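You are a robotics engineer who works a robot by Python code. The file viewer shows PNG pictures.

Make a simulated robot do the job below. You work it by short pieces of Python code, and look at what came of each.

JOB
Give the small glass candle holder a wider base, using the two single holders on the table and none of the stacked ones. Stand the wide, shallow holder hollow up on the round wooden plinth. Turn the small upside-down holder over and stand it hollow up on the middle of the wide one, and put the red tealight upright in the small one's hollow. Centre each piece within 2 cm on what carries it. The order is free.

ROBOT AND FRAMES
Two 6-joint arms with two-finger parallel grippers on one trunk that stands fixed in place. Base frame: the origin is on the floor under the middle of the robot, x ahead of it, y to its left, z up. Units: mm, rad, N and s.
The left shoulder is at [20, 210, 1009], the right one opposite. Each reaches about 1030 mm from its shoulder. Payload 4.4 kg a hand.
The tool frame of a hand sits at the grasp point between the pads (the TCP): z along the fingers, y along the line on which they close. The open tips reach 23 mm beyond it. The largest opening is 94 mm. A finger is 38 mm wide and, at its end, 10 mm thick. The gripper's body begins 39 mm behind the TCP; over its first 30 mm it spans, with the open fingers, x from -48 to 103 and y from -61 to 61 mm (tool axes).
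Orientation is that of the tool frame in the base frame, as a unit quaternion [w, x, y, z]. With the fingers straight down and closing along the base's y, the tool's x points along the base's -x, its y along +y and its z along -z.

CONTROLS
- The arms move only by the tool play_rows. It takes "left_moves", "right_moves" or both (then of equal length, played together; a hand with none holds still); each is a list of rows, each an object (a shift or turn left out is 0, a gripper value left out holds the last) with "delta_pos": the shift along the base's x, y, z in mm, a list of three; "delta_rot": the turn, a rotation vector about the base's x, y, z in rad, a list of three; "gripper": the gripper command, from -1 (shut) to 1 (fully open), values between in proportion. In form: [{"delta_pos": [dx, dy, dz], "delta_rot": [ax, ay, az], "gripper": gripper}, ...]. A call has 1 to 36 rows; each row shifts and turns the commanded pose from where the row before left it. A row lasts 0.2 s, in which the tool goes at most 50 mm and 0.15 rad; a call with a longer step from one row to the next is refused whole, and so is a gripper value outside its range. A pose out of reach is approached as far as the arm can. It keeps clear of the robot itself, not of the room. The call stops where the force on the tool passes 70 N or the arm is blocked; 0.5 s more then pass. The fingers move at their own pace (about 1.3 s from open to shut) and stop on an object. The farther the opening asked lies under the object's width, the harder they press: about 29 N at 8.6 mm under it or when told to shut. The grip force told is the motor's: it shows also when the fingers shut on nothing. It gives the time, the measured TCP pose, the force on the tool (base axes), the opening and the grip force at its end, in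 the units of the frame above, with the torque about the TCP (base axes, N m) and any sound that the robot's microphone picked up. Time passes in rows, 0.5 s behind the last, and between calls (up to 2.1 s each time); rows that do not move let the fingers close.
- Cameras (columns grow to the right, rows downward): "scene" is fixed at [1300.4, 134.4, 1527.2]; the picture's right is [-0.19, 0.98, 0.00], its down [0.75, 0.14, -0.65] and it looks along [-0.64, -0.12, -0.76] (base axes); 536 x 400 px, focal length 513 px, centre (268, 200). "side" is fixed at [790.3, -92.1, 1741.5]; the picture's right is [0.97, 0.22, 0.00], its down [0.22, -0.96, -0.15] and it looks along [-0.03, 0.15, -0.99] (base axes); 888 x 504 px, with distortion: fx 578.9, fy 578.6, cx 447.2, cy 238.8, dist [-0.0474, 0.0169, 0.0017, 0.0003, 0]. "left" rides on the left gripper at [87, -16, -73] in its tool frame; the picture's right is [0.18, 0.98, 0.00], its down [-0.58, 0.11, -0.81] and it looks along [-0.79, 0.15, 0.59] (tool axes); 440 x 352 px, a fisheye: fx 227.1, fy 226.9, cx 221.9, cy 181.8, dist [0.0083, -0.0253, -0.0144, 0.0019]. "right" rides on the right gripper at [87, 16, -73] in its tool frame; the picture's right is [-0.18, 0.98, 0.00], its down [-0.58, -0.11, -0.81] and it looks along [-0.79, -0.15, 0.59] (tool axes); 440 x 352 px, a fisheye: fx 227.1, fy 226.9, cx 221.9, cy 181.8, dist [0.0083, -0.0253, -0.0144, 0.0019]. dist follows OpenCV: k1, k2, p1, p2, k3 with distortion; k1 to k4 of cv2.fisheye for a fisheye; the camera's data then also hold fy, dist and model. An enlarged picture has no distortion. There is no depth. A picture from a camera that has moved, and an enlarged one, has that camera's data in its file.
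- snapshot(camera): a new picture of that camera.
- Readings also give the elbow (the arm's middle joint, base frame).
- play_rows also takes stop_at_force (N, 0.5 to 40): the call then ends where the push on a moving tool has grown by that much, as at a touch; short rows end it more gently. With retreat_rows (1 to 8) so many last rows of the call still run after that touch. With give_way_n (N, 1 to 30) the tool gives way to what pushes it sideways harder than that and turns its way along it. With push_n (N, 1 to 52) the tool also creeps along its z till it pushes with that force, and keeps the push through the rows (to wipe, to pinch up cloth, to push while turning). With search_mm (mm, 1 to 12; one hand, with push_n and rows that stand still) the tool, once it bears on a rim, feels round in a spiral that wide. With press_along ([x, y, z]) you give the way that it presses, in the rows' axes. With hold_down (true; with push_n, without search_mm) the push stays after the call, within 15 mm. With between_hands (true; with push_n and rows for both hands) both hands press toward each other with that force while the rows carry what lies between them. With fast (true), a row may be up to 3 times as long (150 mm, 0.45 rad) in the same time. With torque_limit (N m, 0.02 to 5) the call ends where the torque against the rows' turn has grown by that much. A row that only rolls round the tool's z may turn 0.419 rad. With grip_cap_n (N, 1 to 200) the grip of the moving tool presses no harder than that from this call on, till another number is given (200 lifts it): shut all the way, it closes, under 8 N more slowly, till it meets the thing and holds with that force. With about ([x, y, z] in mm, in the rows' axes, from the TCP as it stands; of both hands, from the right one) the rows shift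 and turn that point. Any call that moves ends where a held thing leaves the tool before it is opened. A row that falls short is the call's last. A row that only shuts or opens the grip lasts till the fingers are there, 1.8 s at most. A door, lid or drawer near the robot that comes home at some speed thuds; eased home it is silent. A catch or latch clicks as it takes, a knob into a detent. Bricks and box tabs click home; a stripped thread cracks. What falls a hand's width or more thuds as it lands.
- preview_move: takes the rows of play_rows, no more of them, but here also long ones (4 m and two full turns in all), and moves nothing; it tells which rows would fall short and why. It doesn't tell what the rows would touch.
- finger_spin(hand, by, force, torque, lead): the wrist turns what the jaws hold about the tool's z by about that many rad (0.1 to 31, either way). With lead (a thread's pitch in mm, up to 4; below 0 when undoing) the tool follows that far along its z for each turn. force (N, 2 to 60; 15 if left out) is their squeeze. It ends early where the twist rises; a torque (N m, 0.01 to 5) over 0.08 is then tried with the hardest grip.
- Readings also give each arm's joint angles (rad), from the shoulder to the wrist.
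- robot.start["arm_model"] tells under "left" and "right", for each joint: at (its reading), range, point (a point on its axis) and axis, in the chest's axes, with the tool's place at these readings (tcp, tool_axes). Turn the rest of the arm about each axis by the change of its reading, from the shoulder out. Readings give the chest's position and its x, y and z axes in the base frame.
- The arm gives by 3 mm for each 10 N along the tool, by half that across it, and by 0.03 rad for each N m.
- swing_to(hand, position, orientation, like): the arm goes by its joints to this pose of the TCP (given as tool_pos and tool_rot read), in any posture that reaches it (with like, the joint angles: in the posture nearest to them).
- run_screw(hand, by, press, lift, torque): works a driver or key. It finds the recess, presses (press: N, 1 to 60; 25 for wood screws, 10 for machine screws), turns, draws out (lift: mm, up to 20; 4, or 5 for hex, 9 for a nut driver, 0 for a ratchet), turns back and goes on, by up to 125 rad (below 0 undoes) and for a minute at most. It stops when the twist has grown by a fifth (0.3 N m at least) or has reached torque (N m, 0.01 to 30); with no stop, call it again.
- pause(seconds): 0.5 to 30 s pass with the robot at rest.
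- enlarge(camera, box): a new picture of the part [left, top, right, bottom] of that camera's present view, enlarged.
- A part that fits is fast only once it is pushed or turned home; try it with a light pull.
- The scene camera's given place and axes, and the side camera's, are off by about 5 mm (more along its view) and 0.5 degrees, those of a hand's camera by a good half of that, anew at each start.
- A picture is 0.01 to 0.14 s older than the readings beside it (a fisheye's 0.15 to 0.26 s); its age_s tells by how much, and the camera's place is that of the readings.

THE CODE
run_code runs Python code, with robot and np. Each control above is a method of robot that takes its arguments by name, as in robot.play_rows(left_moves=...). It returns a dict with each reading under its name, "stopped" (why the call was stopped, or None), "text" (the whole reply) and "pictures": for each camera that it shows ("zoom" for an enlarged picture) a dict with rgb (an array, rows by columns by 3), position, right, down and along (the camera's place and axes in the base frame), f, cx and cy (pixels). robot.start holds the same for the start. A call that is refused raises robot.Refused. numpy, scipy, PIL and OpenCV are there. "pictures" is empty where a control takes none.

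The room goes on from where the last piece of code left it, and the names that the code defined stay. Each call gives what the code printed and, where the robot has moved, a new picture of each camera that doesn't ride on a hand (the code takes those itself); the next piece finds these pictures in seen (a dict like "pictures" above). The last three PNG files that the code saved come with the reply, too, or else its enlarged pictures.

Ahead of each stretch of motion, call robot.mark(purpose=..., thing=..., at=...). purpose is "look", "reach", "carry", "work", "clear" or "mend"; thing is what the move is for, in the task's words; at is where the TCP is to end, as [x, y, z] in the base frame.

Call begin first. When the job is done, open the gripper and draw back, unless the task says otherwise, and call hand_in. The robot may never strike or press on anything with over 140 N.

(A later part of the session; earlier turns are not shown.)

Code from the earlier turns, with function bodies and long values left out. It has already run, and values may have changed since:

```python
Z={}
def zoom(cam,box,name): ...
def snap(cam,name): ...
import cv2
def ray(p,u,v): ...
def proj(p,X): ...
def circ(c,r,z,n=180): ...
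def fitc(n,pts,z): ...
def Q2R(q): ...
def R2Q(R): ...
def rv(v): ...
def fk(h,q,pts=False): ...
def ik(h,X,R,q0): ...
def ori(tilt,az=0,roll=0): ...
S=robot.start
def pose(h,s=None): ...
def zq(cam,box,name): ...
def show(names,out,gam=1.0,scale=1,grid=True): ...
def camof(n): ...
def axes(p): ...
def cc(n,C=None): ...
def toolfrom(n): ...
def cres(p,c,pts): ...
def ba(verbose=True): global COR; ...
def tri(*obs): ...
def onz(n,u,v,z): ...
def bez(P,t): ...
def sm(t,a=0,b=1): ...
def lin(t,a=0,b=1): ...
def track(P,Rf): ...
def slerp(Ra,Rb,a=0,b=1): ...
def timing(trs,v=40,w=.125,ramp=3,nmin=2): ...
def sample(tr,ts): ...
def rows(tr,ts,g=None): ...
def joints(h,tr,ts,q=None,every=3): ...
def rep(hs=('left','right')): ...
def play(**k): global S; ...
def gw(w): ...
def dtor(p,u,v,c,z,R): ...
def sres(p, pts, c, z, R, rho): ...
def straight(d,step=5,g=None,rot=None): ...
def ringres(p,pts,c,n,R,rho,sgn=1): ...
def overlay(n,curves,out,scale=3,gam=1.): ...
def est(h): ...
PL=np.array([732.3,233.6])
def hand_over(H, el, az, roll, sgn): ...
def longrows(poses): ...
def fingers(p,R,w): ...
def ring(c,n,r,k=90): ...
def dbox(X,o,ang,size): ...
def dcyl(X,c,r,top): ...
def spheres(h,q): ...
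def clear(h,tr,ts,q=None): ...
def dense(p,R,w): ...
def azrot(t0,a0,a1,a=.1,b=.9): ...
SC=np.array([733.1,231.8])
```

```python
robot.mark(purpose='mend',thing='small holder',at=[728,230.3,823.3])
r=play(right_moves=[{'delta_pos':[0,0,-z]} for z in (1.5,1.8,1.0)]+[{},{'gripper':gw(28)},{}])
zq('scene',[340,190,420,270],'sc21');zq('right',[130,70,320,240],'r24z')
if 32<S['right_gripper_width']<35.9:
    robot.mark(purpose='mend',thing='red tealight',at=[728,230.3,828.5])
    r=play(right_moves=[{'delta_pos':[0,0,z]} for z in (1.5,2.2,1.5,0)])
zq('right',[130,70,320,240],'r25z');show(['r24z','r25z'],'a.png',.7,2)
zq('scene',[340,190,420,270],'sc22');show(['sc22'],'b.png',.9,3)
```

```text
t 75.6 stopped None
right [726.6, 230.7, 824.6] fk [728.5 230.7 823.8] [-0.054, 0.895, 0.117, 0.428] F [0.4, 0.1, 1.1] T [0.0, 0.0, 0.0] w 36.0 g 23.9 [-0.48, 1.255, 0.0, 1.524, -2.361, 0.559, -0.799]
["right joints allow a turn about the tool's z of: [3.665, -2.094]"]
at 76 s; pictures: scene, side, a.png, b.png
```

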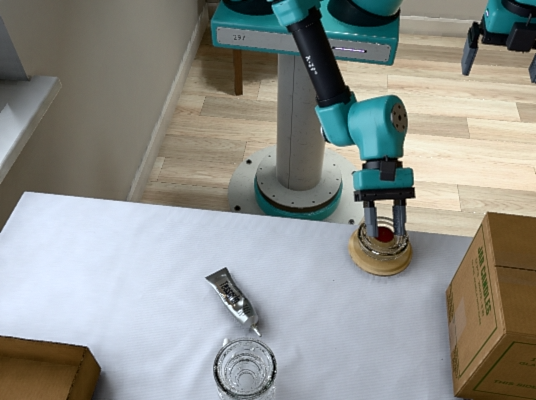

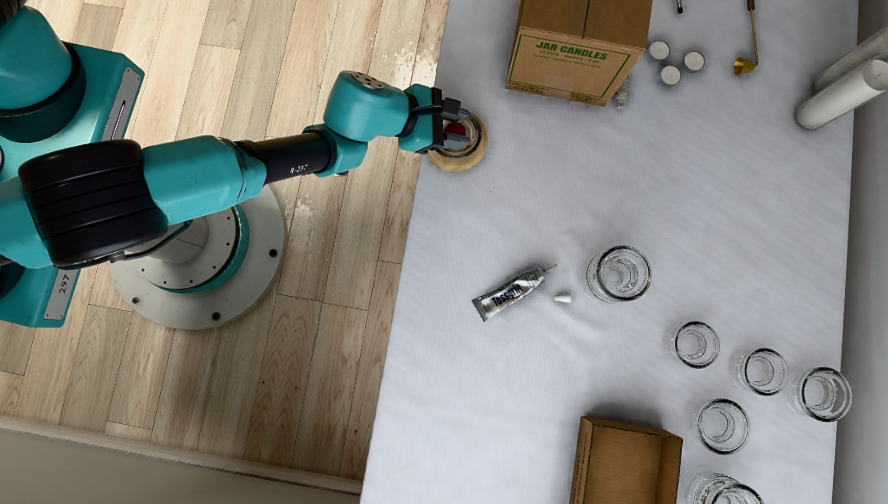

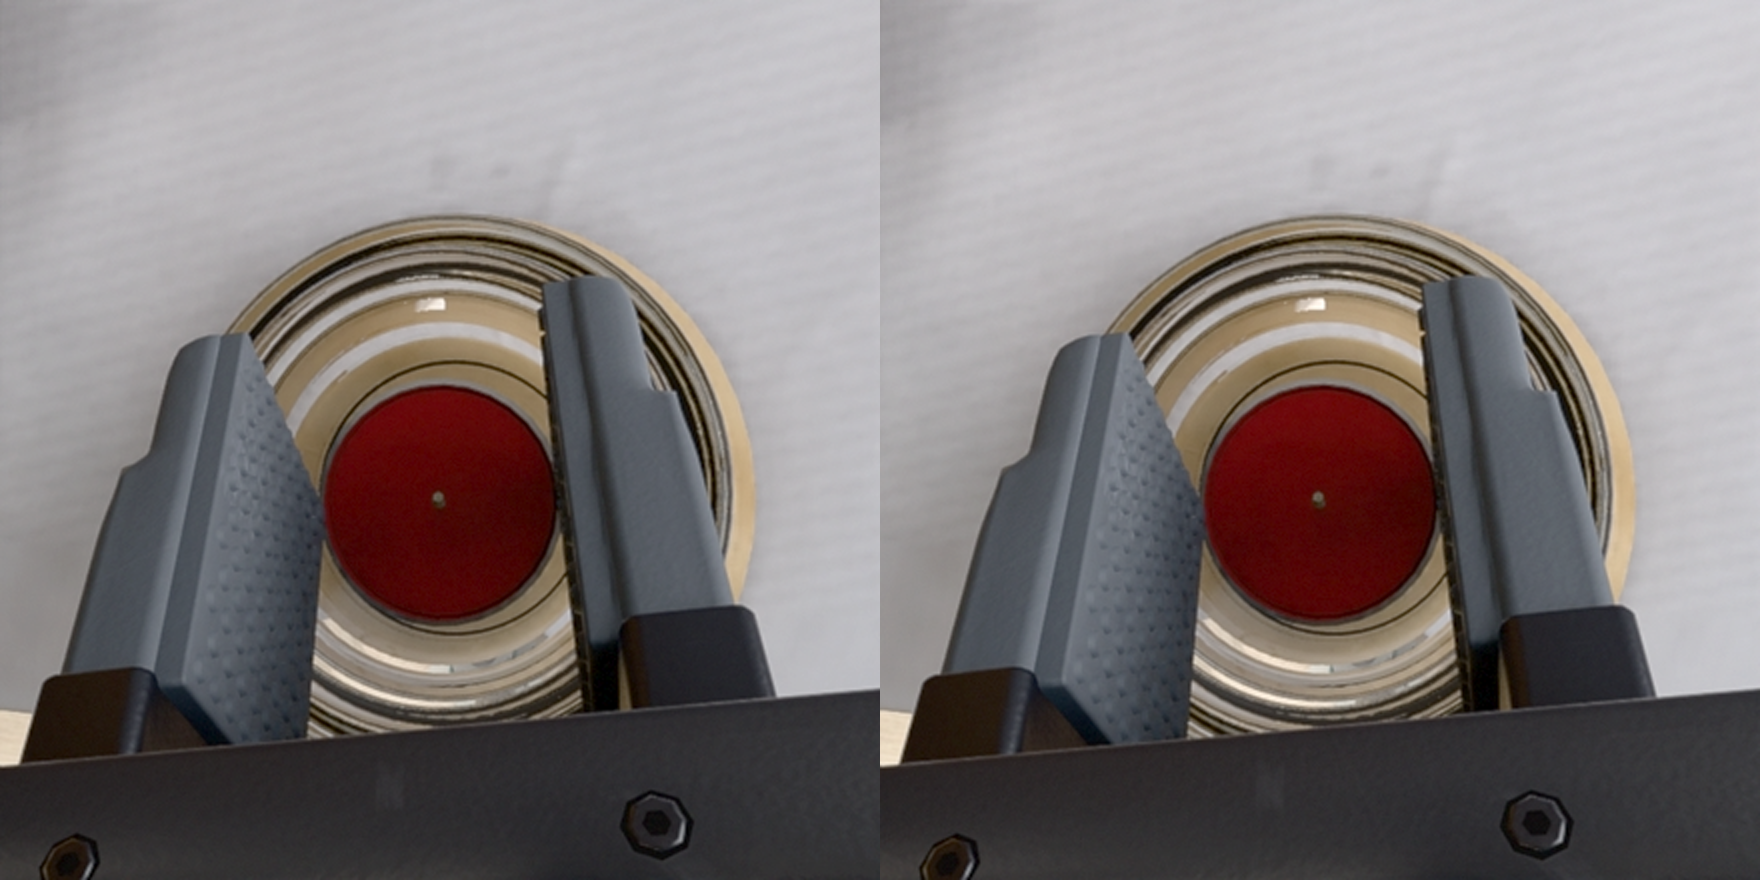

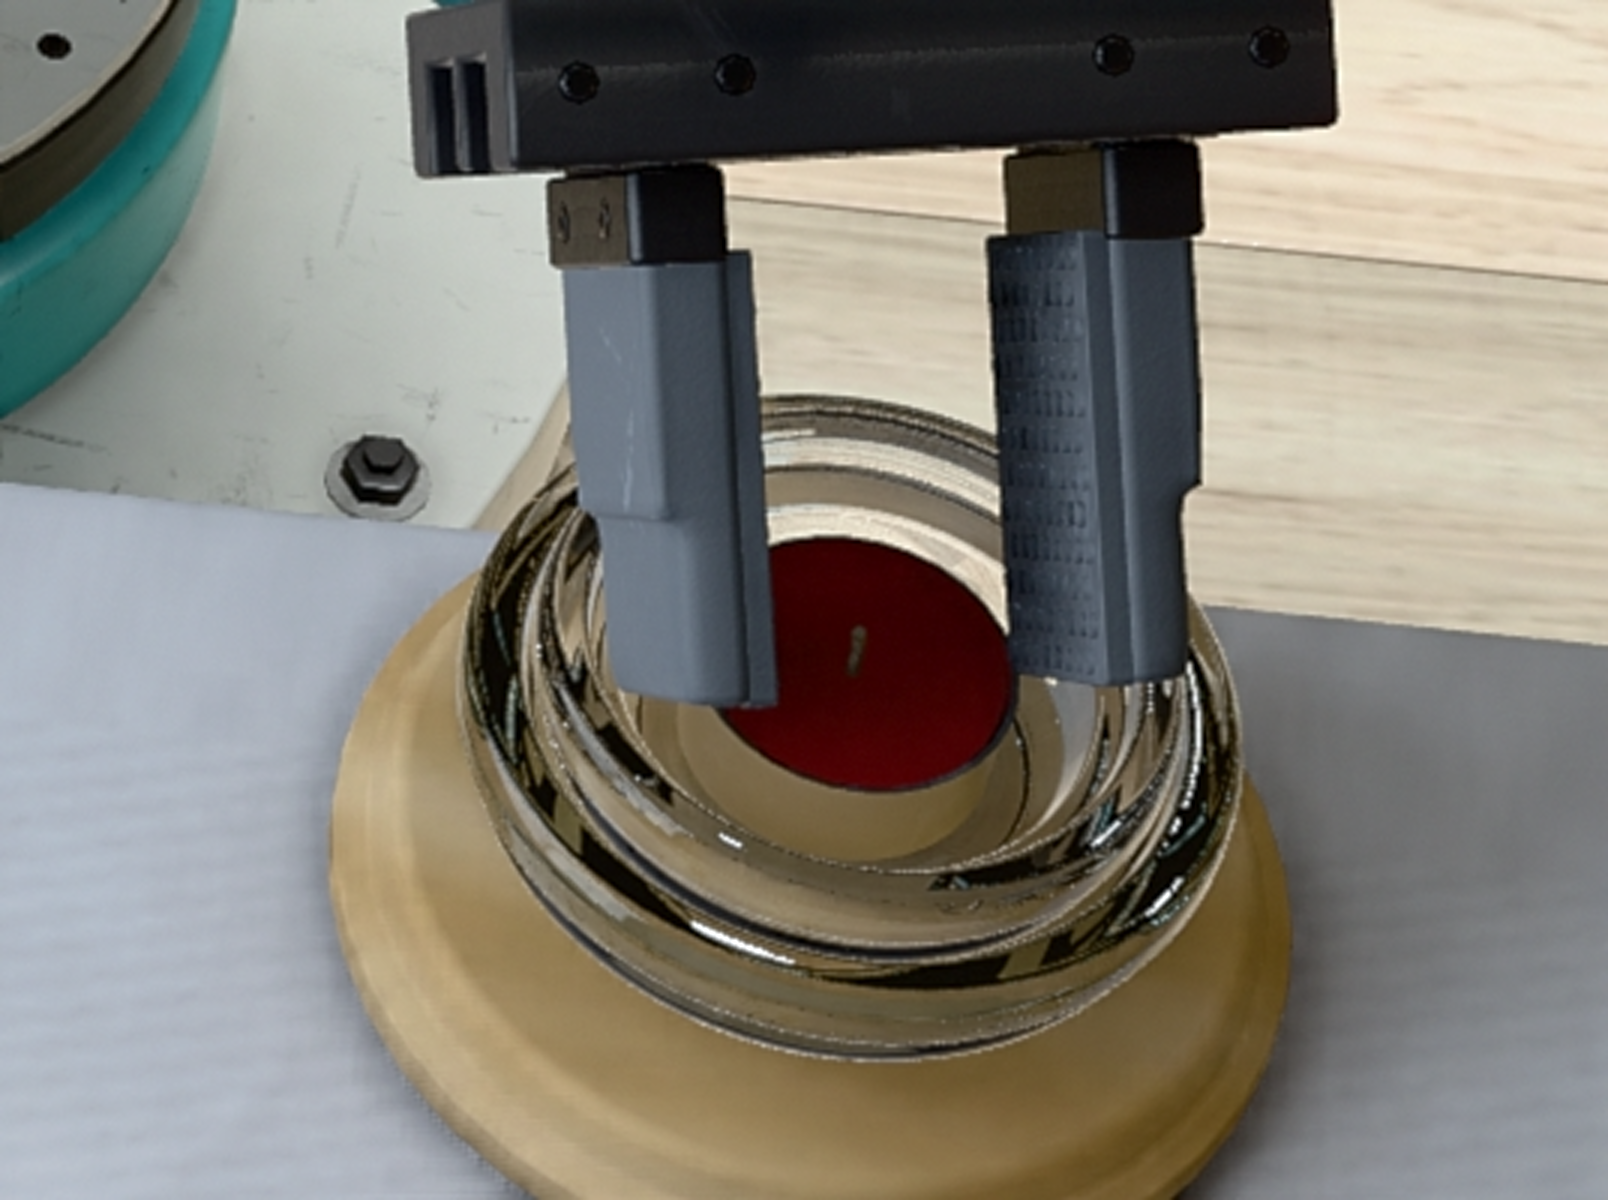

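```python
robot.mark(purpose='mend',thing='red tealight',at=[728,230.3,828.8])
r=play(right_moves=[{'delta_pos':[0,0,z]} for z in (1.3,2.2,1.5,0)])
zq('right',[130,70,320,240],'r25z');show(['r24z','r25z'],'a.png',.7,2)
zq('scene',[340,190,420,270],'sc22');show(['sc22'],'b.png',.9,3)
```

```text
t 76.5 stopped None
right [726.6, 230.2, 829.9] fk [728.9 230.7 830. ] [-0.055, 0.895, 0.118, 0.428] F [0.2, -0.5, -0.3] T [-0.03, -0.04, 0.01] w 36.0 g 23.6 [-0.483, 1.246, 0.0, 1.527, -2.353, 0.557, -0.805]
["right joints allow a turn about the tool's z of: [3.665, -2.094]"]
at 77 s; pictures: scene, side, a.png, b.png
```

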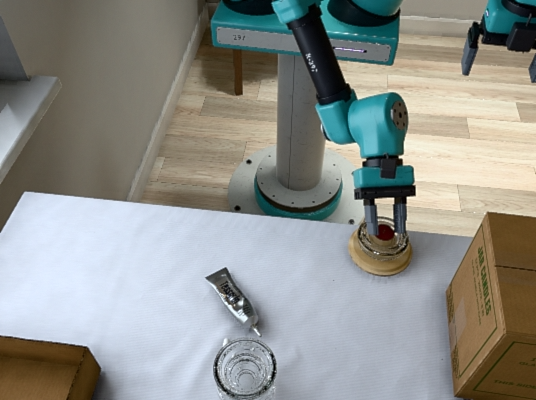

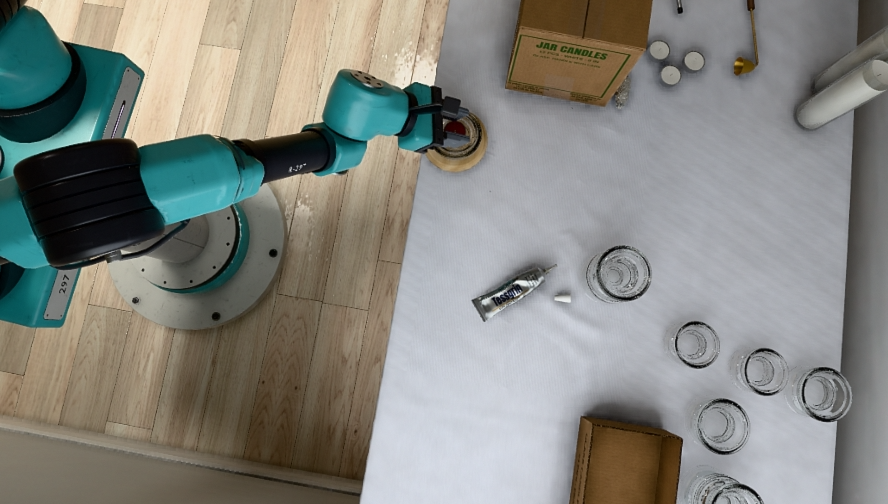

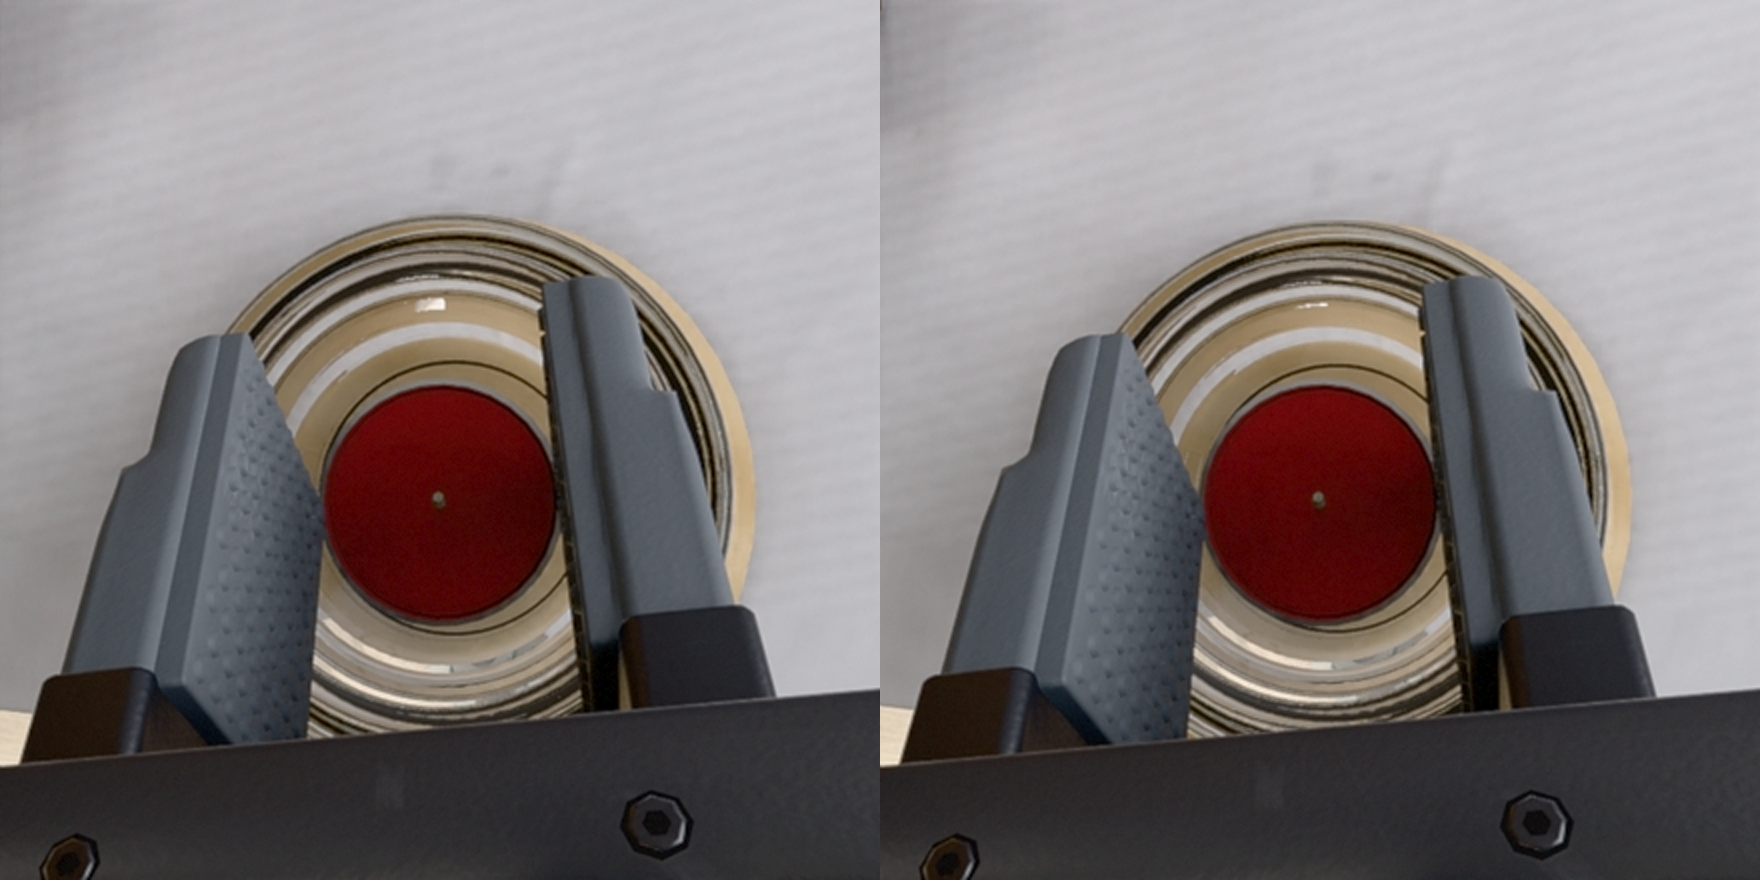

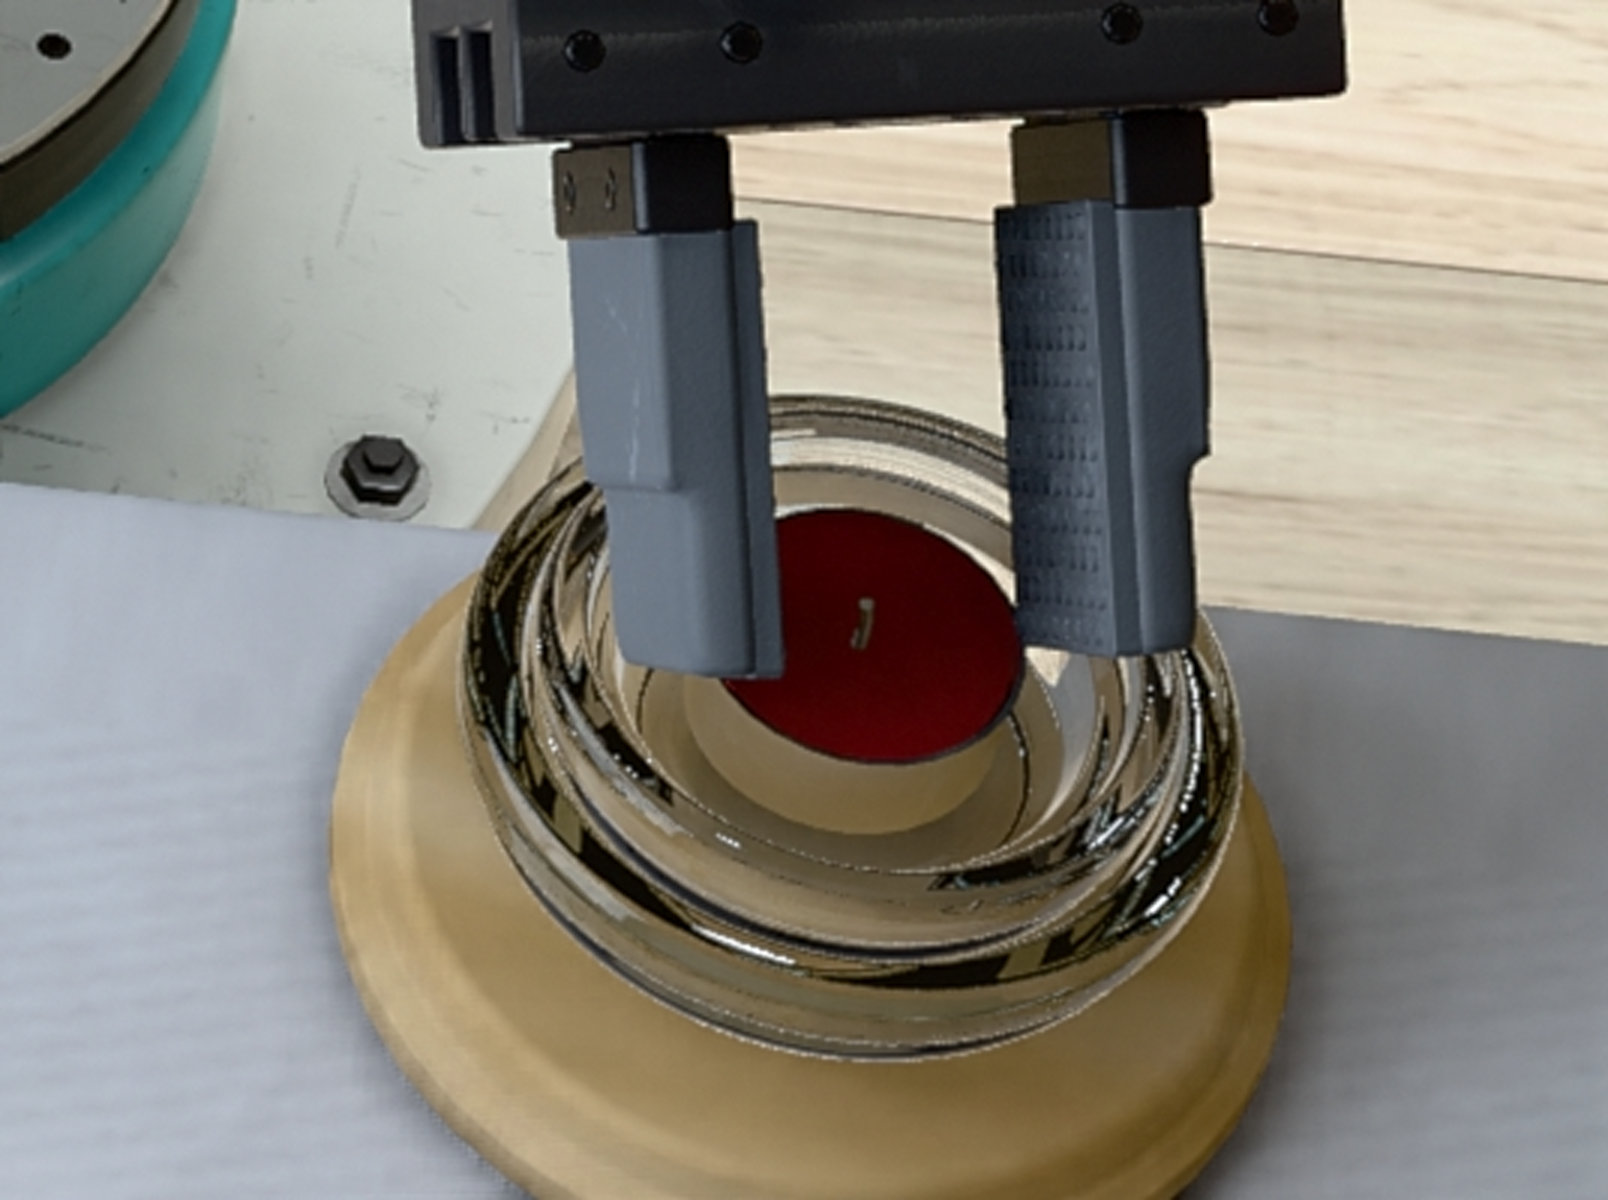

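```python
robot.mark(purpose='clear',thing='red tealight',at=list(S['right_tool_pos']))
r=play(right_moves=[{'gripper':gw(39.3)},{}])
zq('right',[130,70,320,240],'r26z');show(['r25z','r26z'],'a.png',.7,2)
zq('scene',[340,190,420,270],'sc23');show(['sc23'],'b.png',.9,3)
```

```text
t 77.1 stopped None
right [727.1, 231.5, 828.8] fk [728.3 231.  828.4] [-0.054, 0.895, 0.117, 0.428] F [-0.8, 0.4, 0.5] T [0.04, 0.01, -0.02] w 39.2 g 0.1 [-0.483, 1.248, 0.0, 1.527, -2.354, 0.557, -0.805]
["right joints allow a turn about the tool's z of: [3.665, -2.094]"]
at 77 s; pictures: scene, side, a.png, b.png
```

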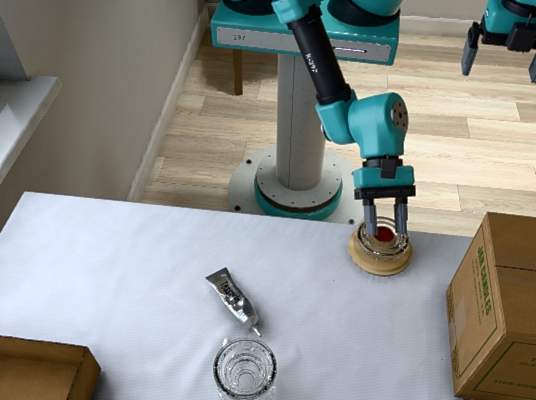

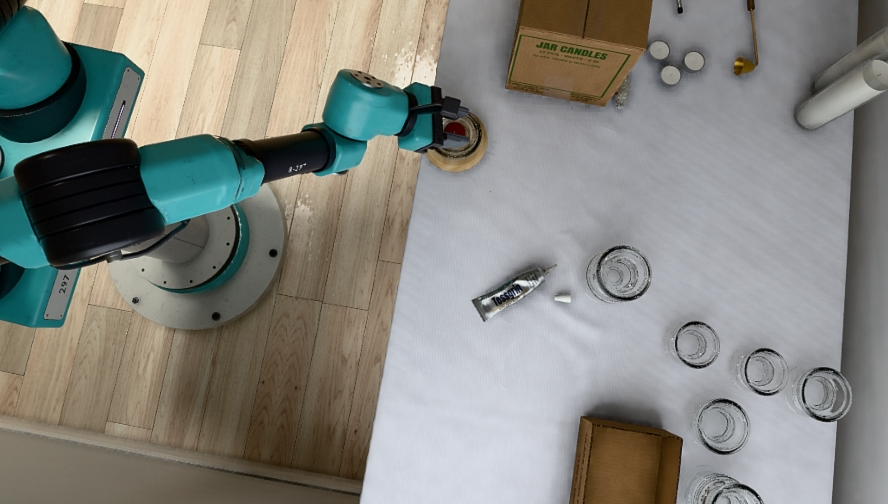

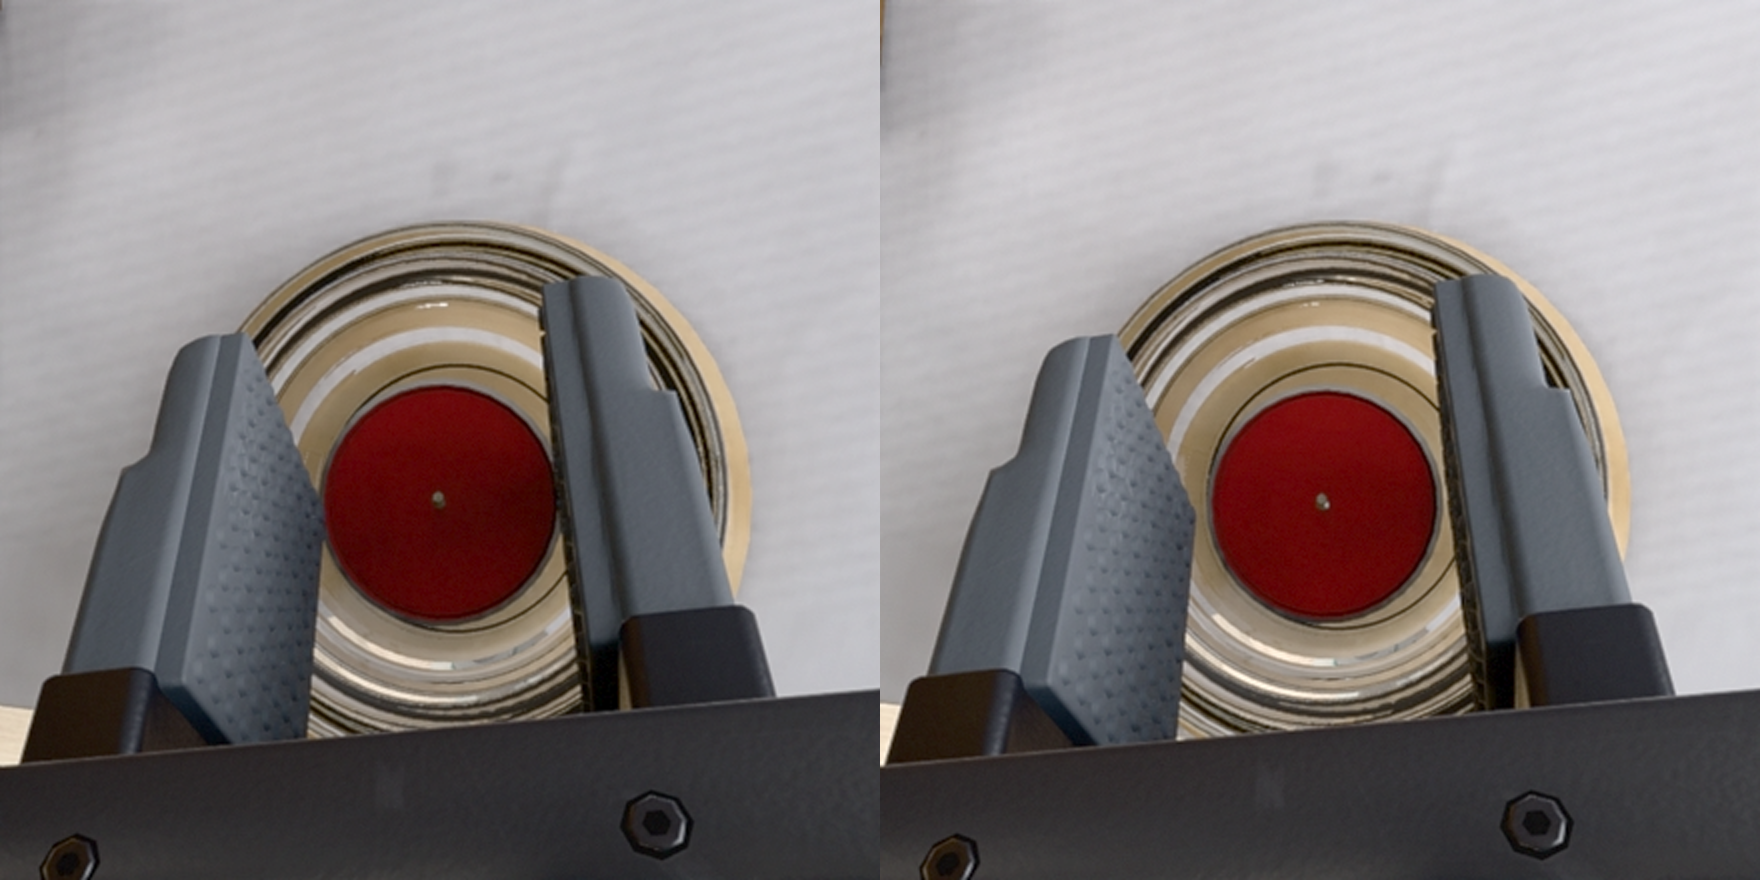

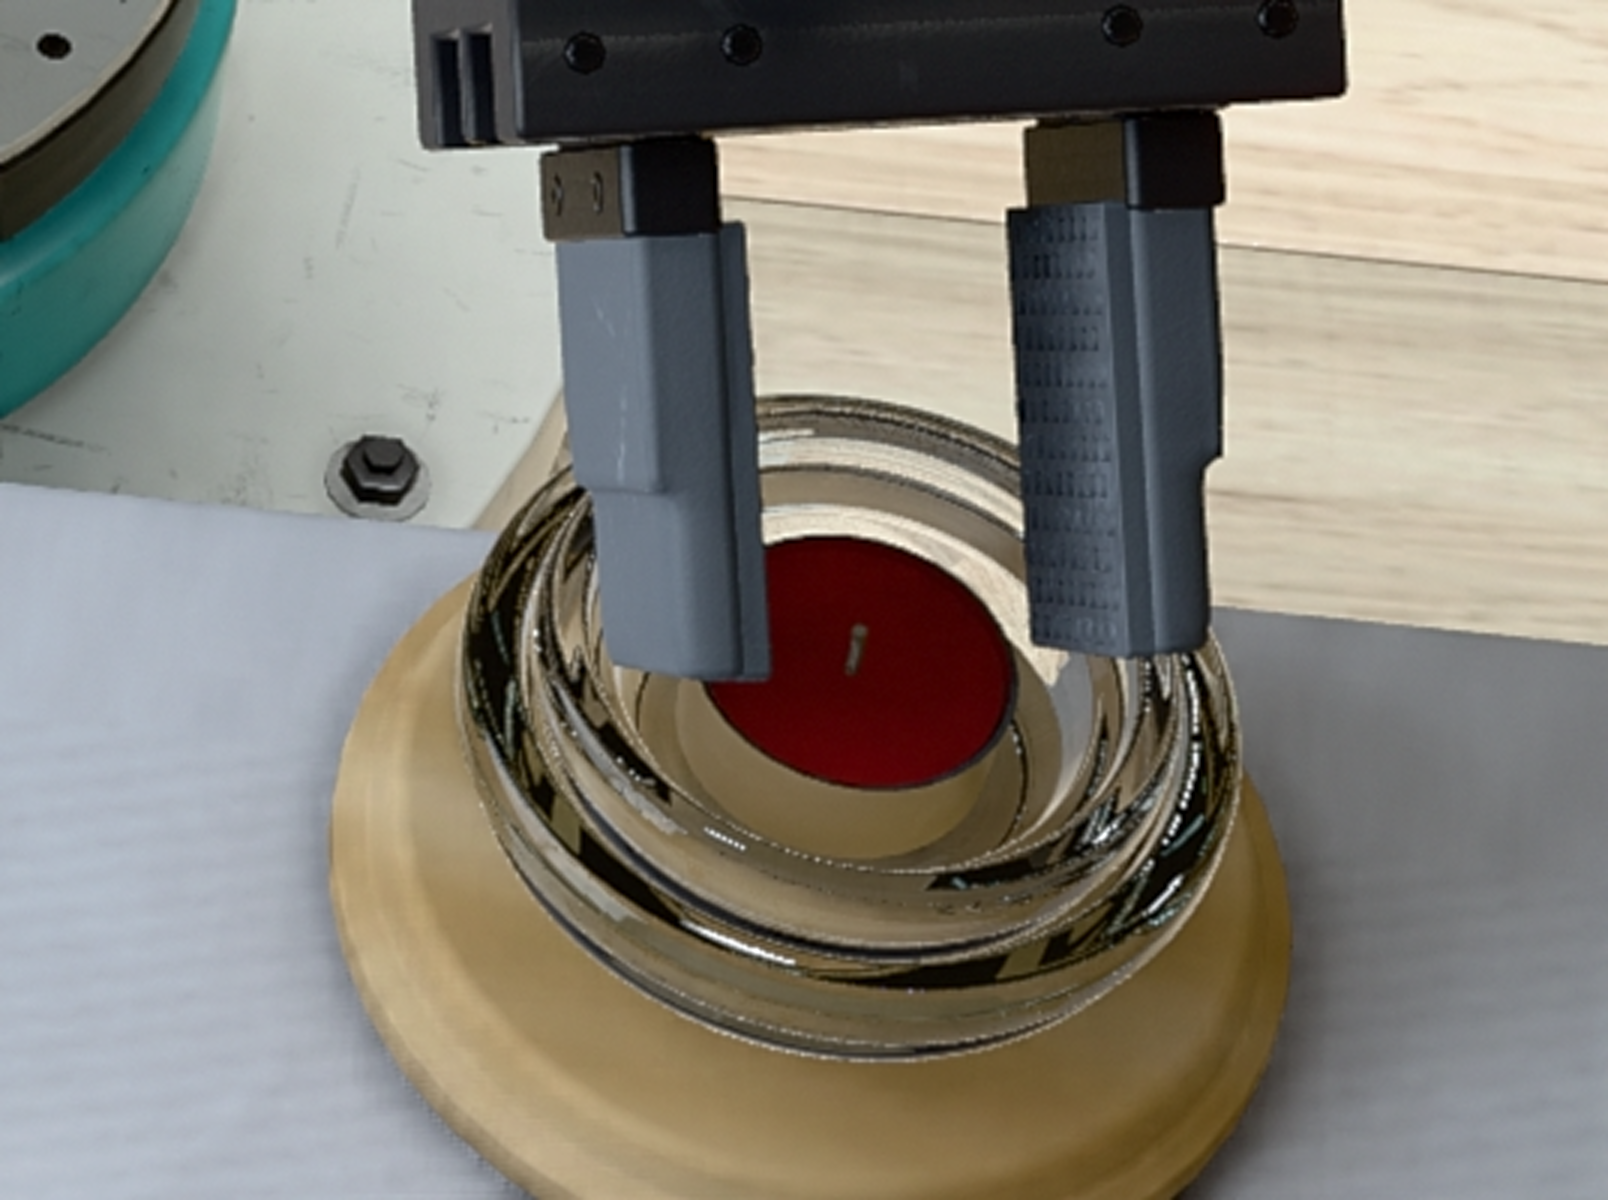

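```python
p,R=est('right');E=np.array([660,110,960.])
t3=track([p,p+[0,0,25],p+[0,0,60],p+[-25,-30,100],E],lambda t:R);ts3=timing([t3],v=32,ramp=4)
clear('right',t3,ts3)
rw=rows(t3,ts3)
for i in range(3,len(rw)): rw[i]['gripper']=1
t=robot.preview_move(right_moves=rw)['text'];print(len(rw),t);assert 'every row' in t
robot.mark(purpose='clear',thing='red tealight',at=E.tolist())
r=play(right_moves=rw);rep(['left'])
zq('side',[415,95,495,175],'si30');overlay('si30',[circ(SC,45.5,792.5,90),circ(SC,38.3,799,90),circ(SC,19.1,797.5,40),circ(PL,58.2,753,90)],'a.png',2)
zq('scene',[340,200,420,280],'sc30');overlay('sc30',[circ(SC,45.5,792.5,90),circ(SC,38.3,799,90),circ(SC,19.1,797.5,40),circ(PL,58.2,753,90)],'b.png',3)
def red(n):
    im=Z[n]['rgb'].astype(float);m=(im[...,0]>2.5*im[...,1])&(im[...,0]>60);k,lab,st,ce=cv2.connectedComponentsWithStats(m.astype(np.uint8));return ce[1+st[1:,4].argmax()]
print('tealight',tri(('si30',*red('si30')),('sc30',*red('sc30'))),'holders',SC,'plinth',PL)
```

```text
right {'jarbox': (108, 0), 'openbox': (447, 10), 'stack': (273, 0), 'wide': (20, 0), 'tube': (216, 0), 'table': (63, 0)} ik err 0.0 
  qmin [-0.51  0.84  0.    1.53 -2.46  0.54 -0.88] qmax [-0.43  1.25  0.    1.96 -2.26  0.57 -0.74] max step [0.02 0.06 0.   0.08 0.05 0.01 0.03]
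11 every row is in reach
t 79.8 stopped None
right [658.9, 108.4, 961.4] fk [660.7 108.6 960.4] [-0.055, 0.894, 0.117, 0.428] F [0.4, -0.4, -0.2] T [0.02, -0.01, 0.02] w 94.1 g 0.1 [-0.422, 0.838, 0.0, 1.962, -2.464, 0.564, -0.74]
["right joints allow a turn about the tool's z of: [3.665, -2.269]"]
t 79.8 stopped None
left [559.2, 366.5, 1058.5] fk [ 561.   366.1 1057.7] [-0.002, -0.001, 1.0, 0.0] F [-0.2, 0.4, -0.3] T [-0.02, -0.01, 0.0] w 94.0 g 0.1 [0.009, 0.351, 0.0, 1.841, -0.422, 0.993, 0.234]
tealight (array([731.9, 231.8, 796.7]), [0.1, 0.1]) holders [733.1 231.8] plinth [732.3 233.6]
at 80 s; pictures: scene, side, a.png, b.png
```

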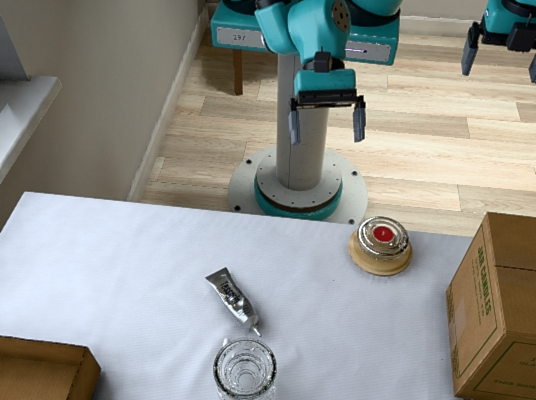

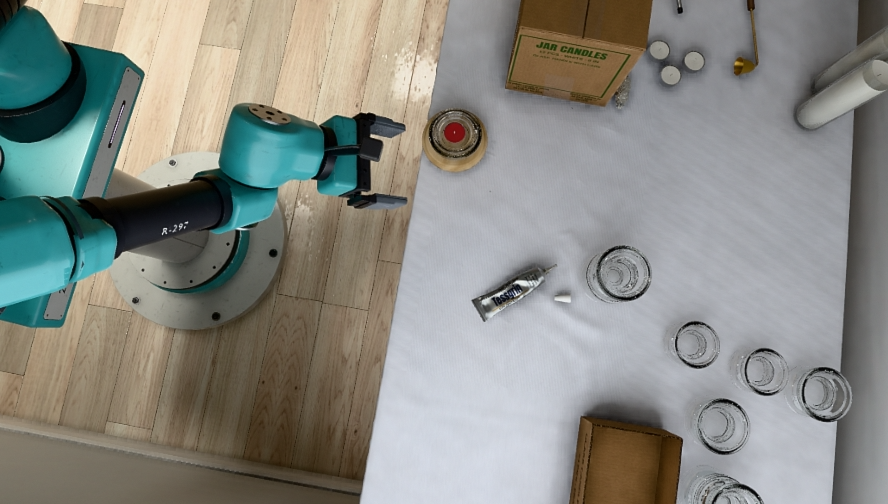

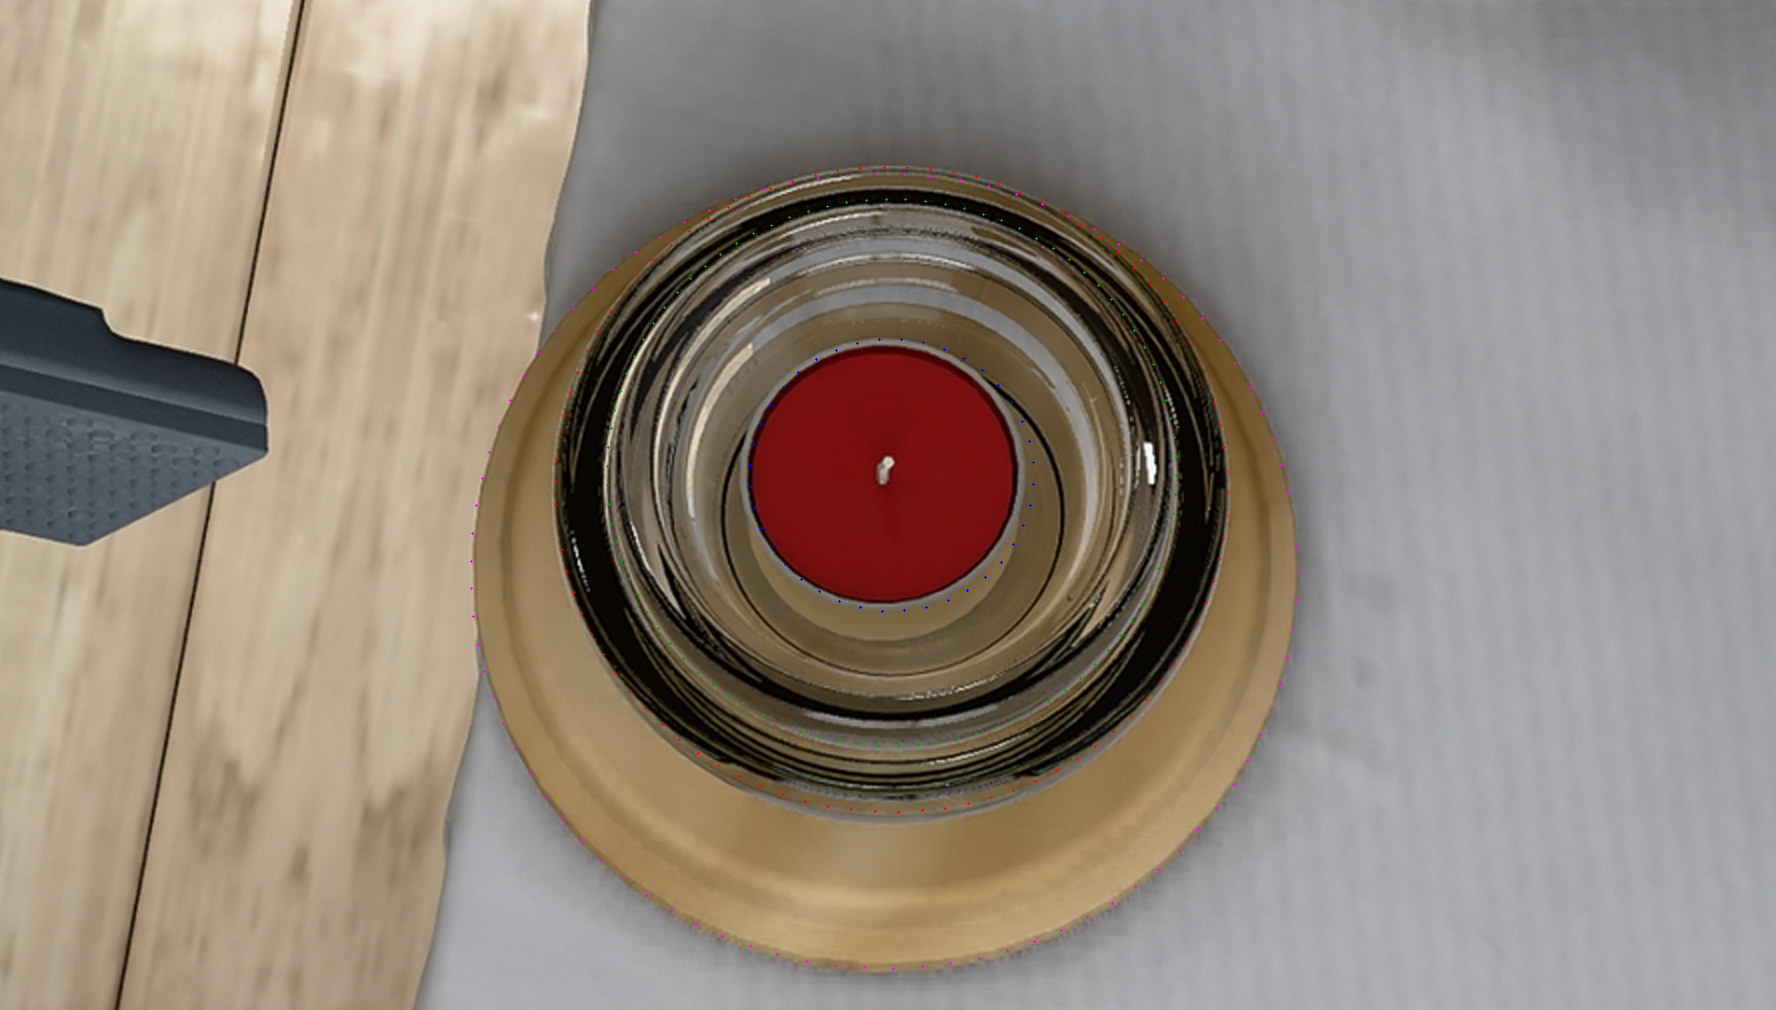

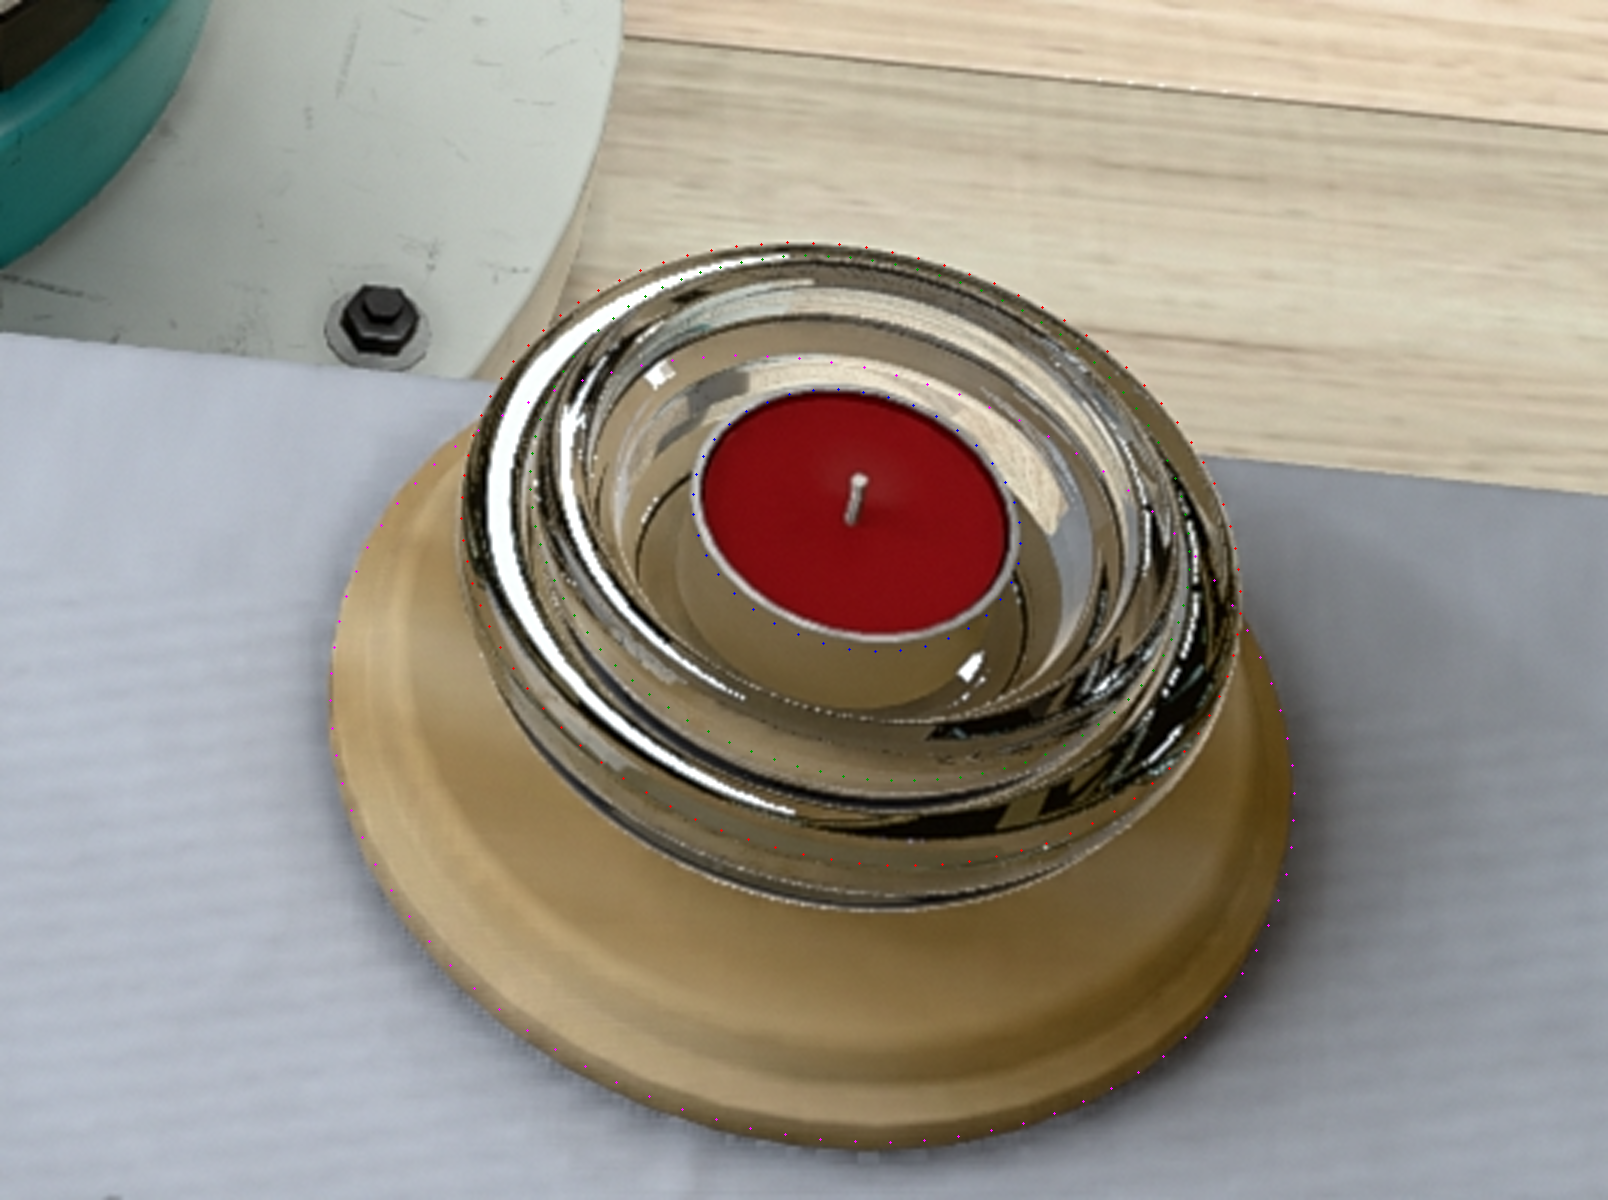

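Request:
hand_in()

```text
Handed in.
```

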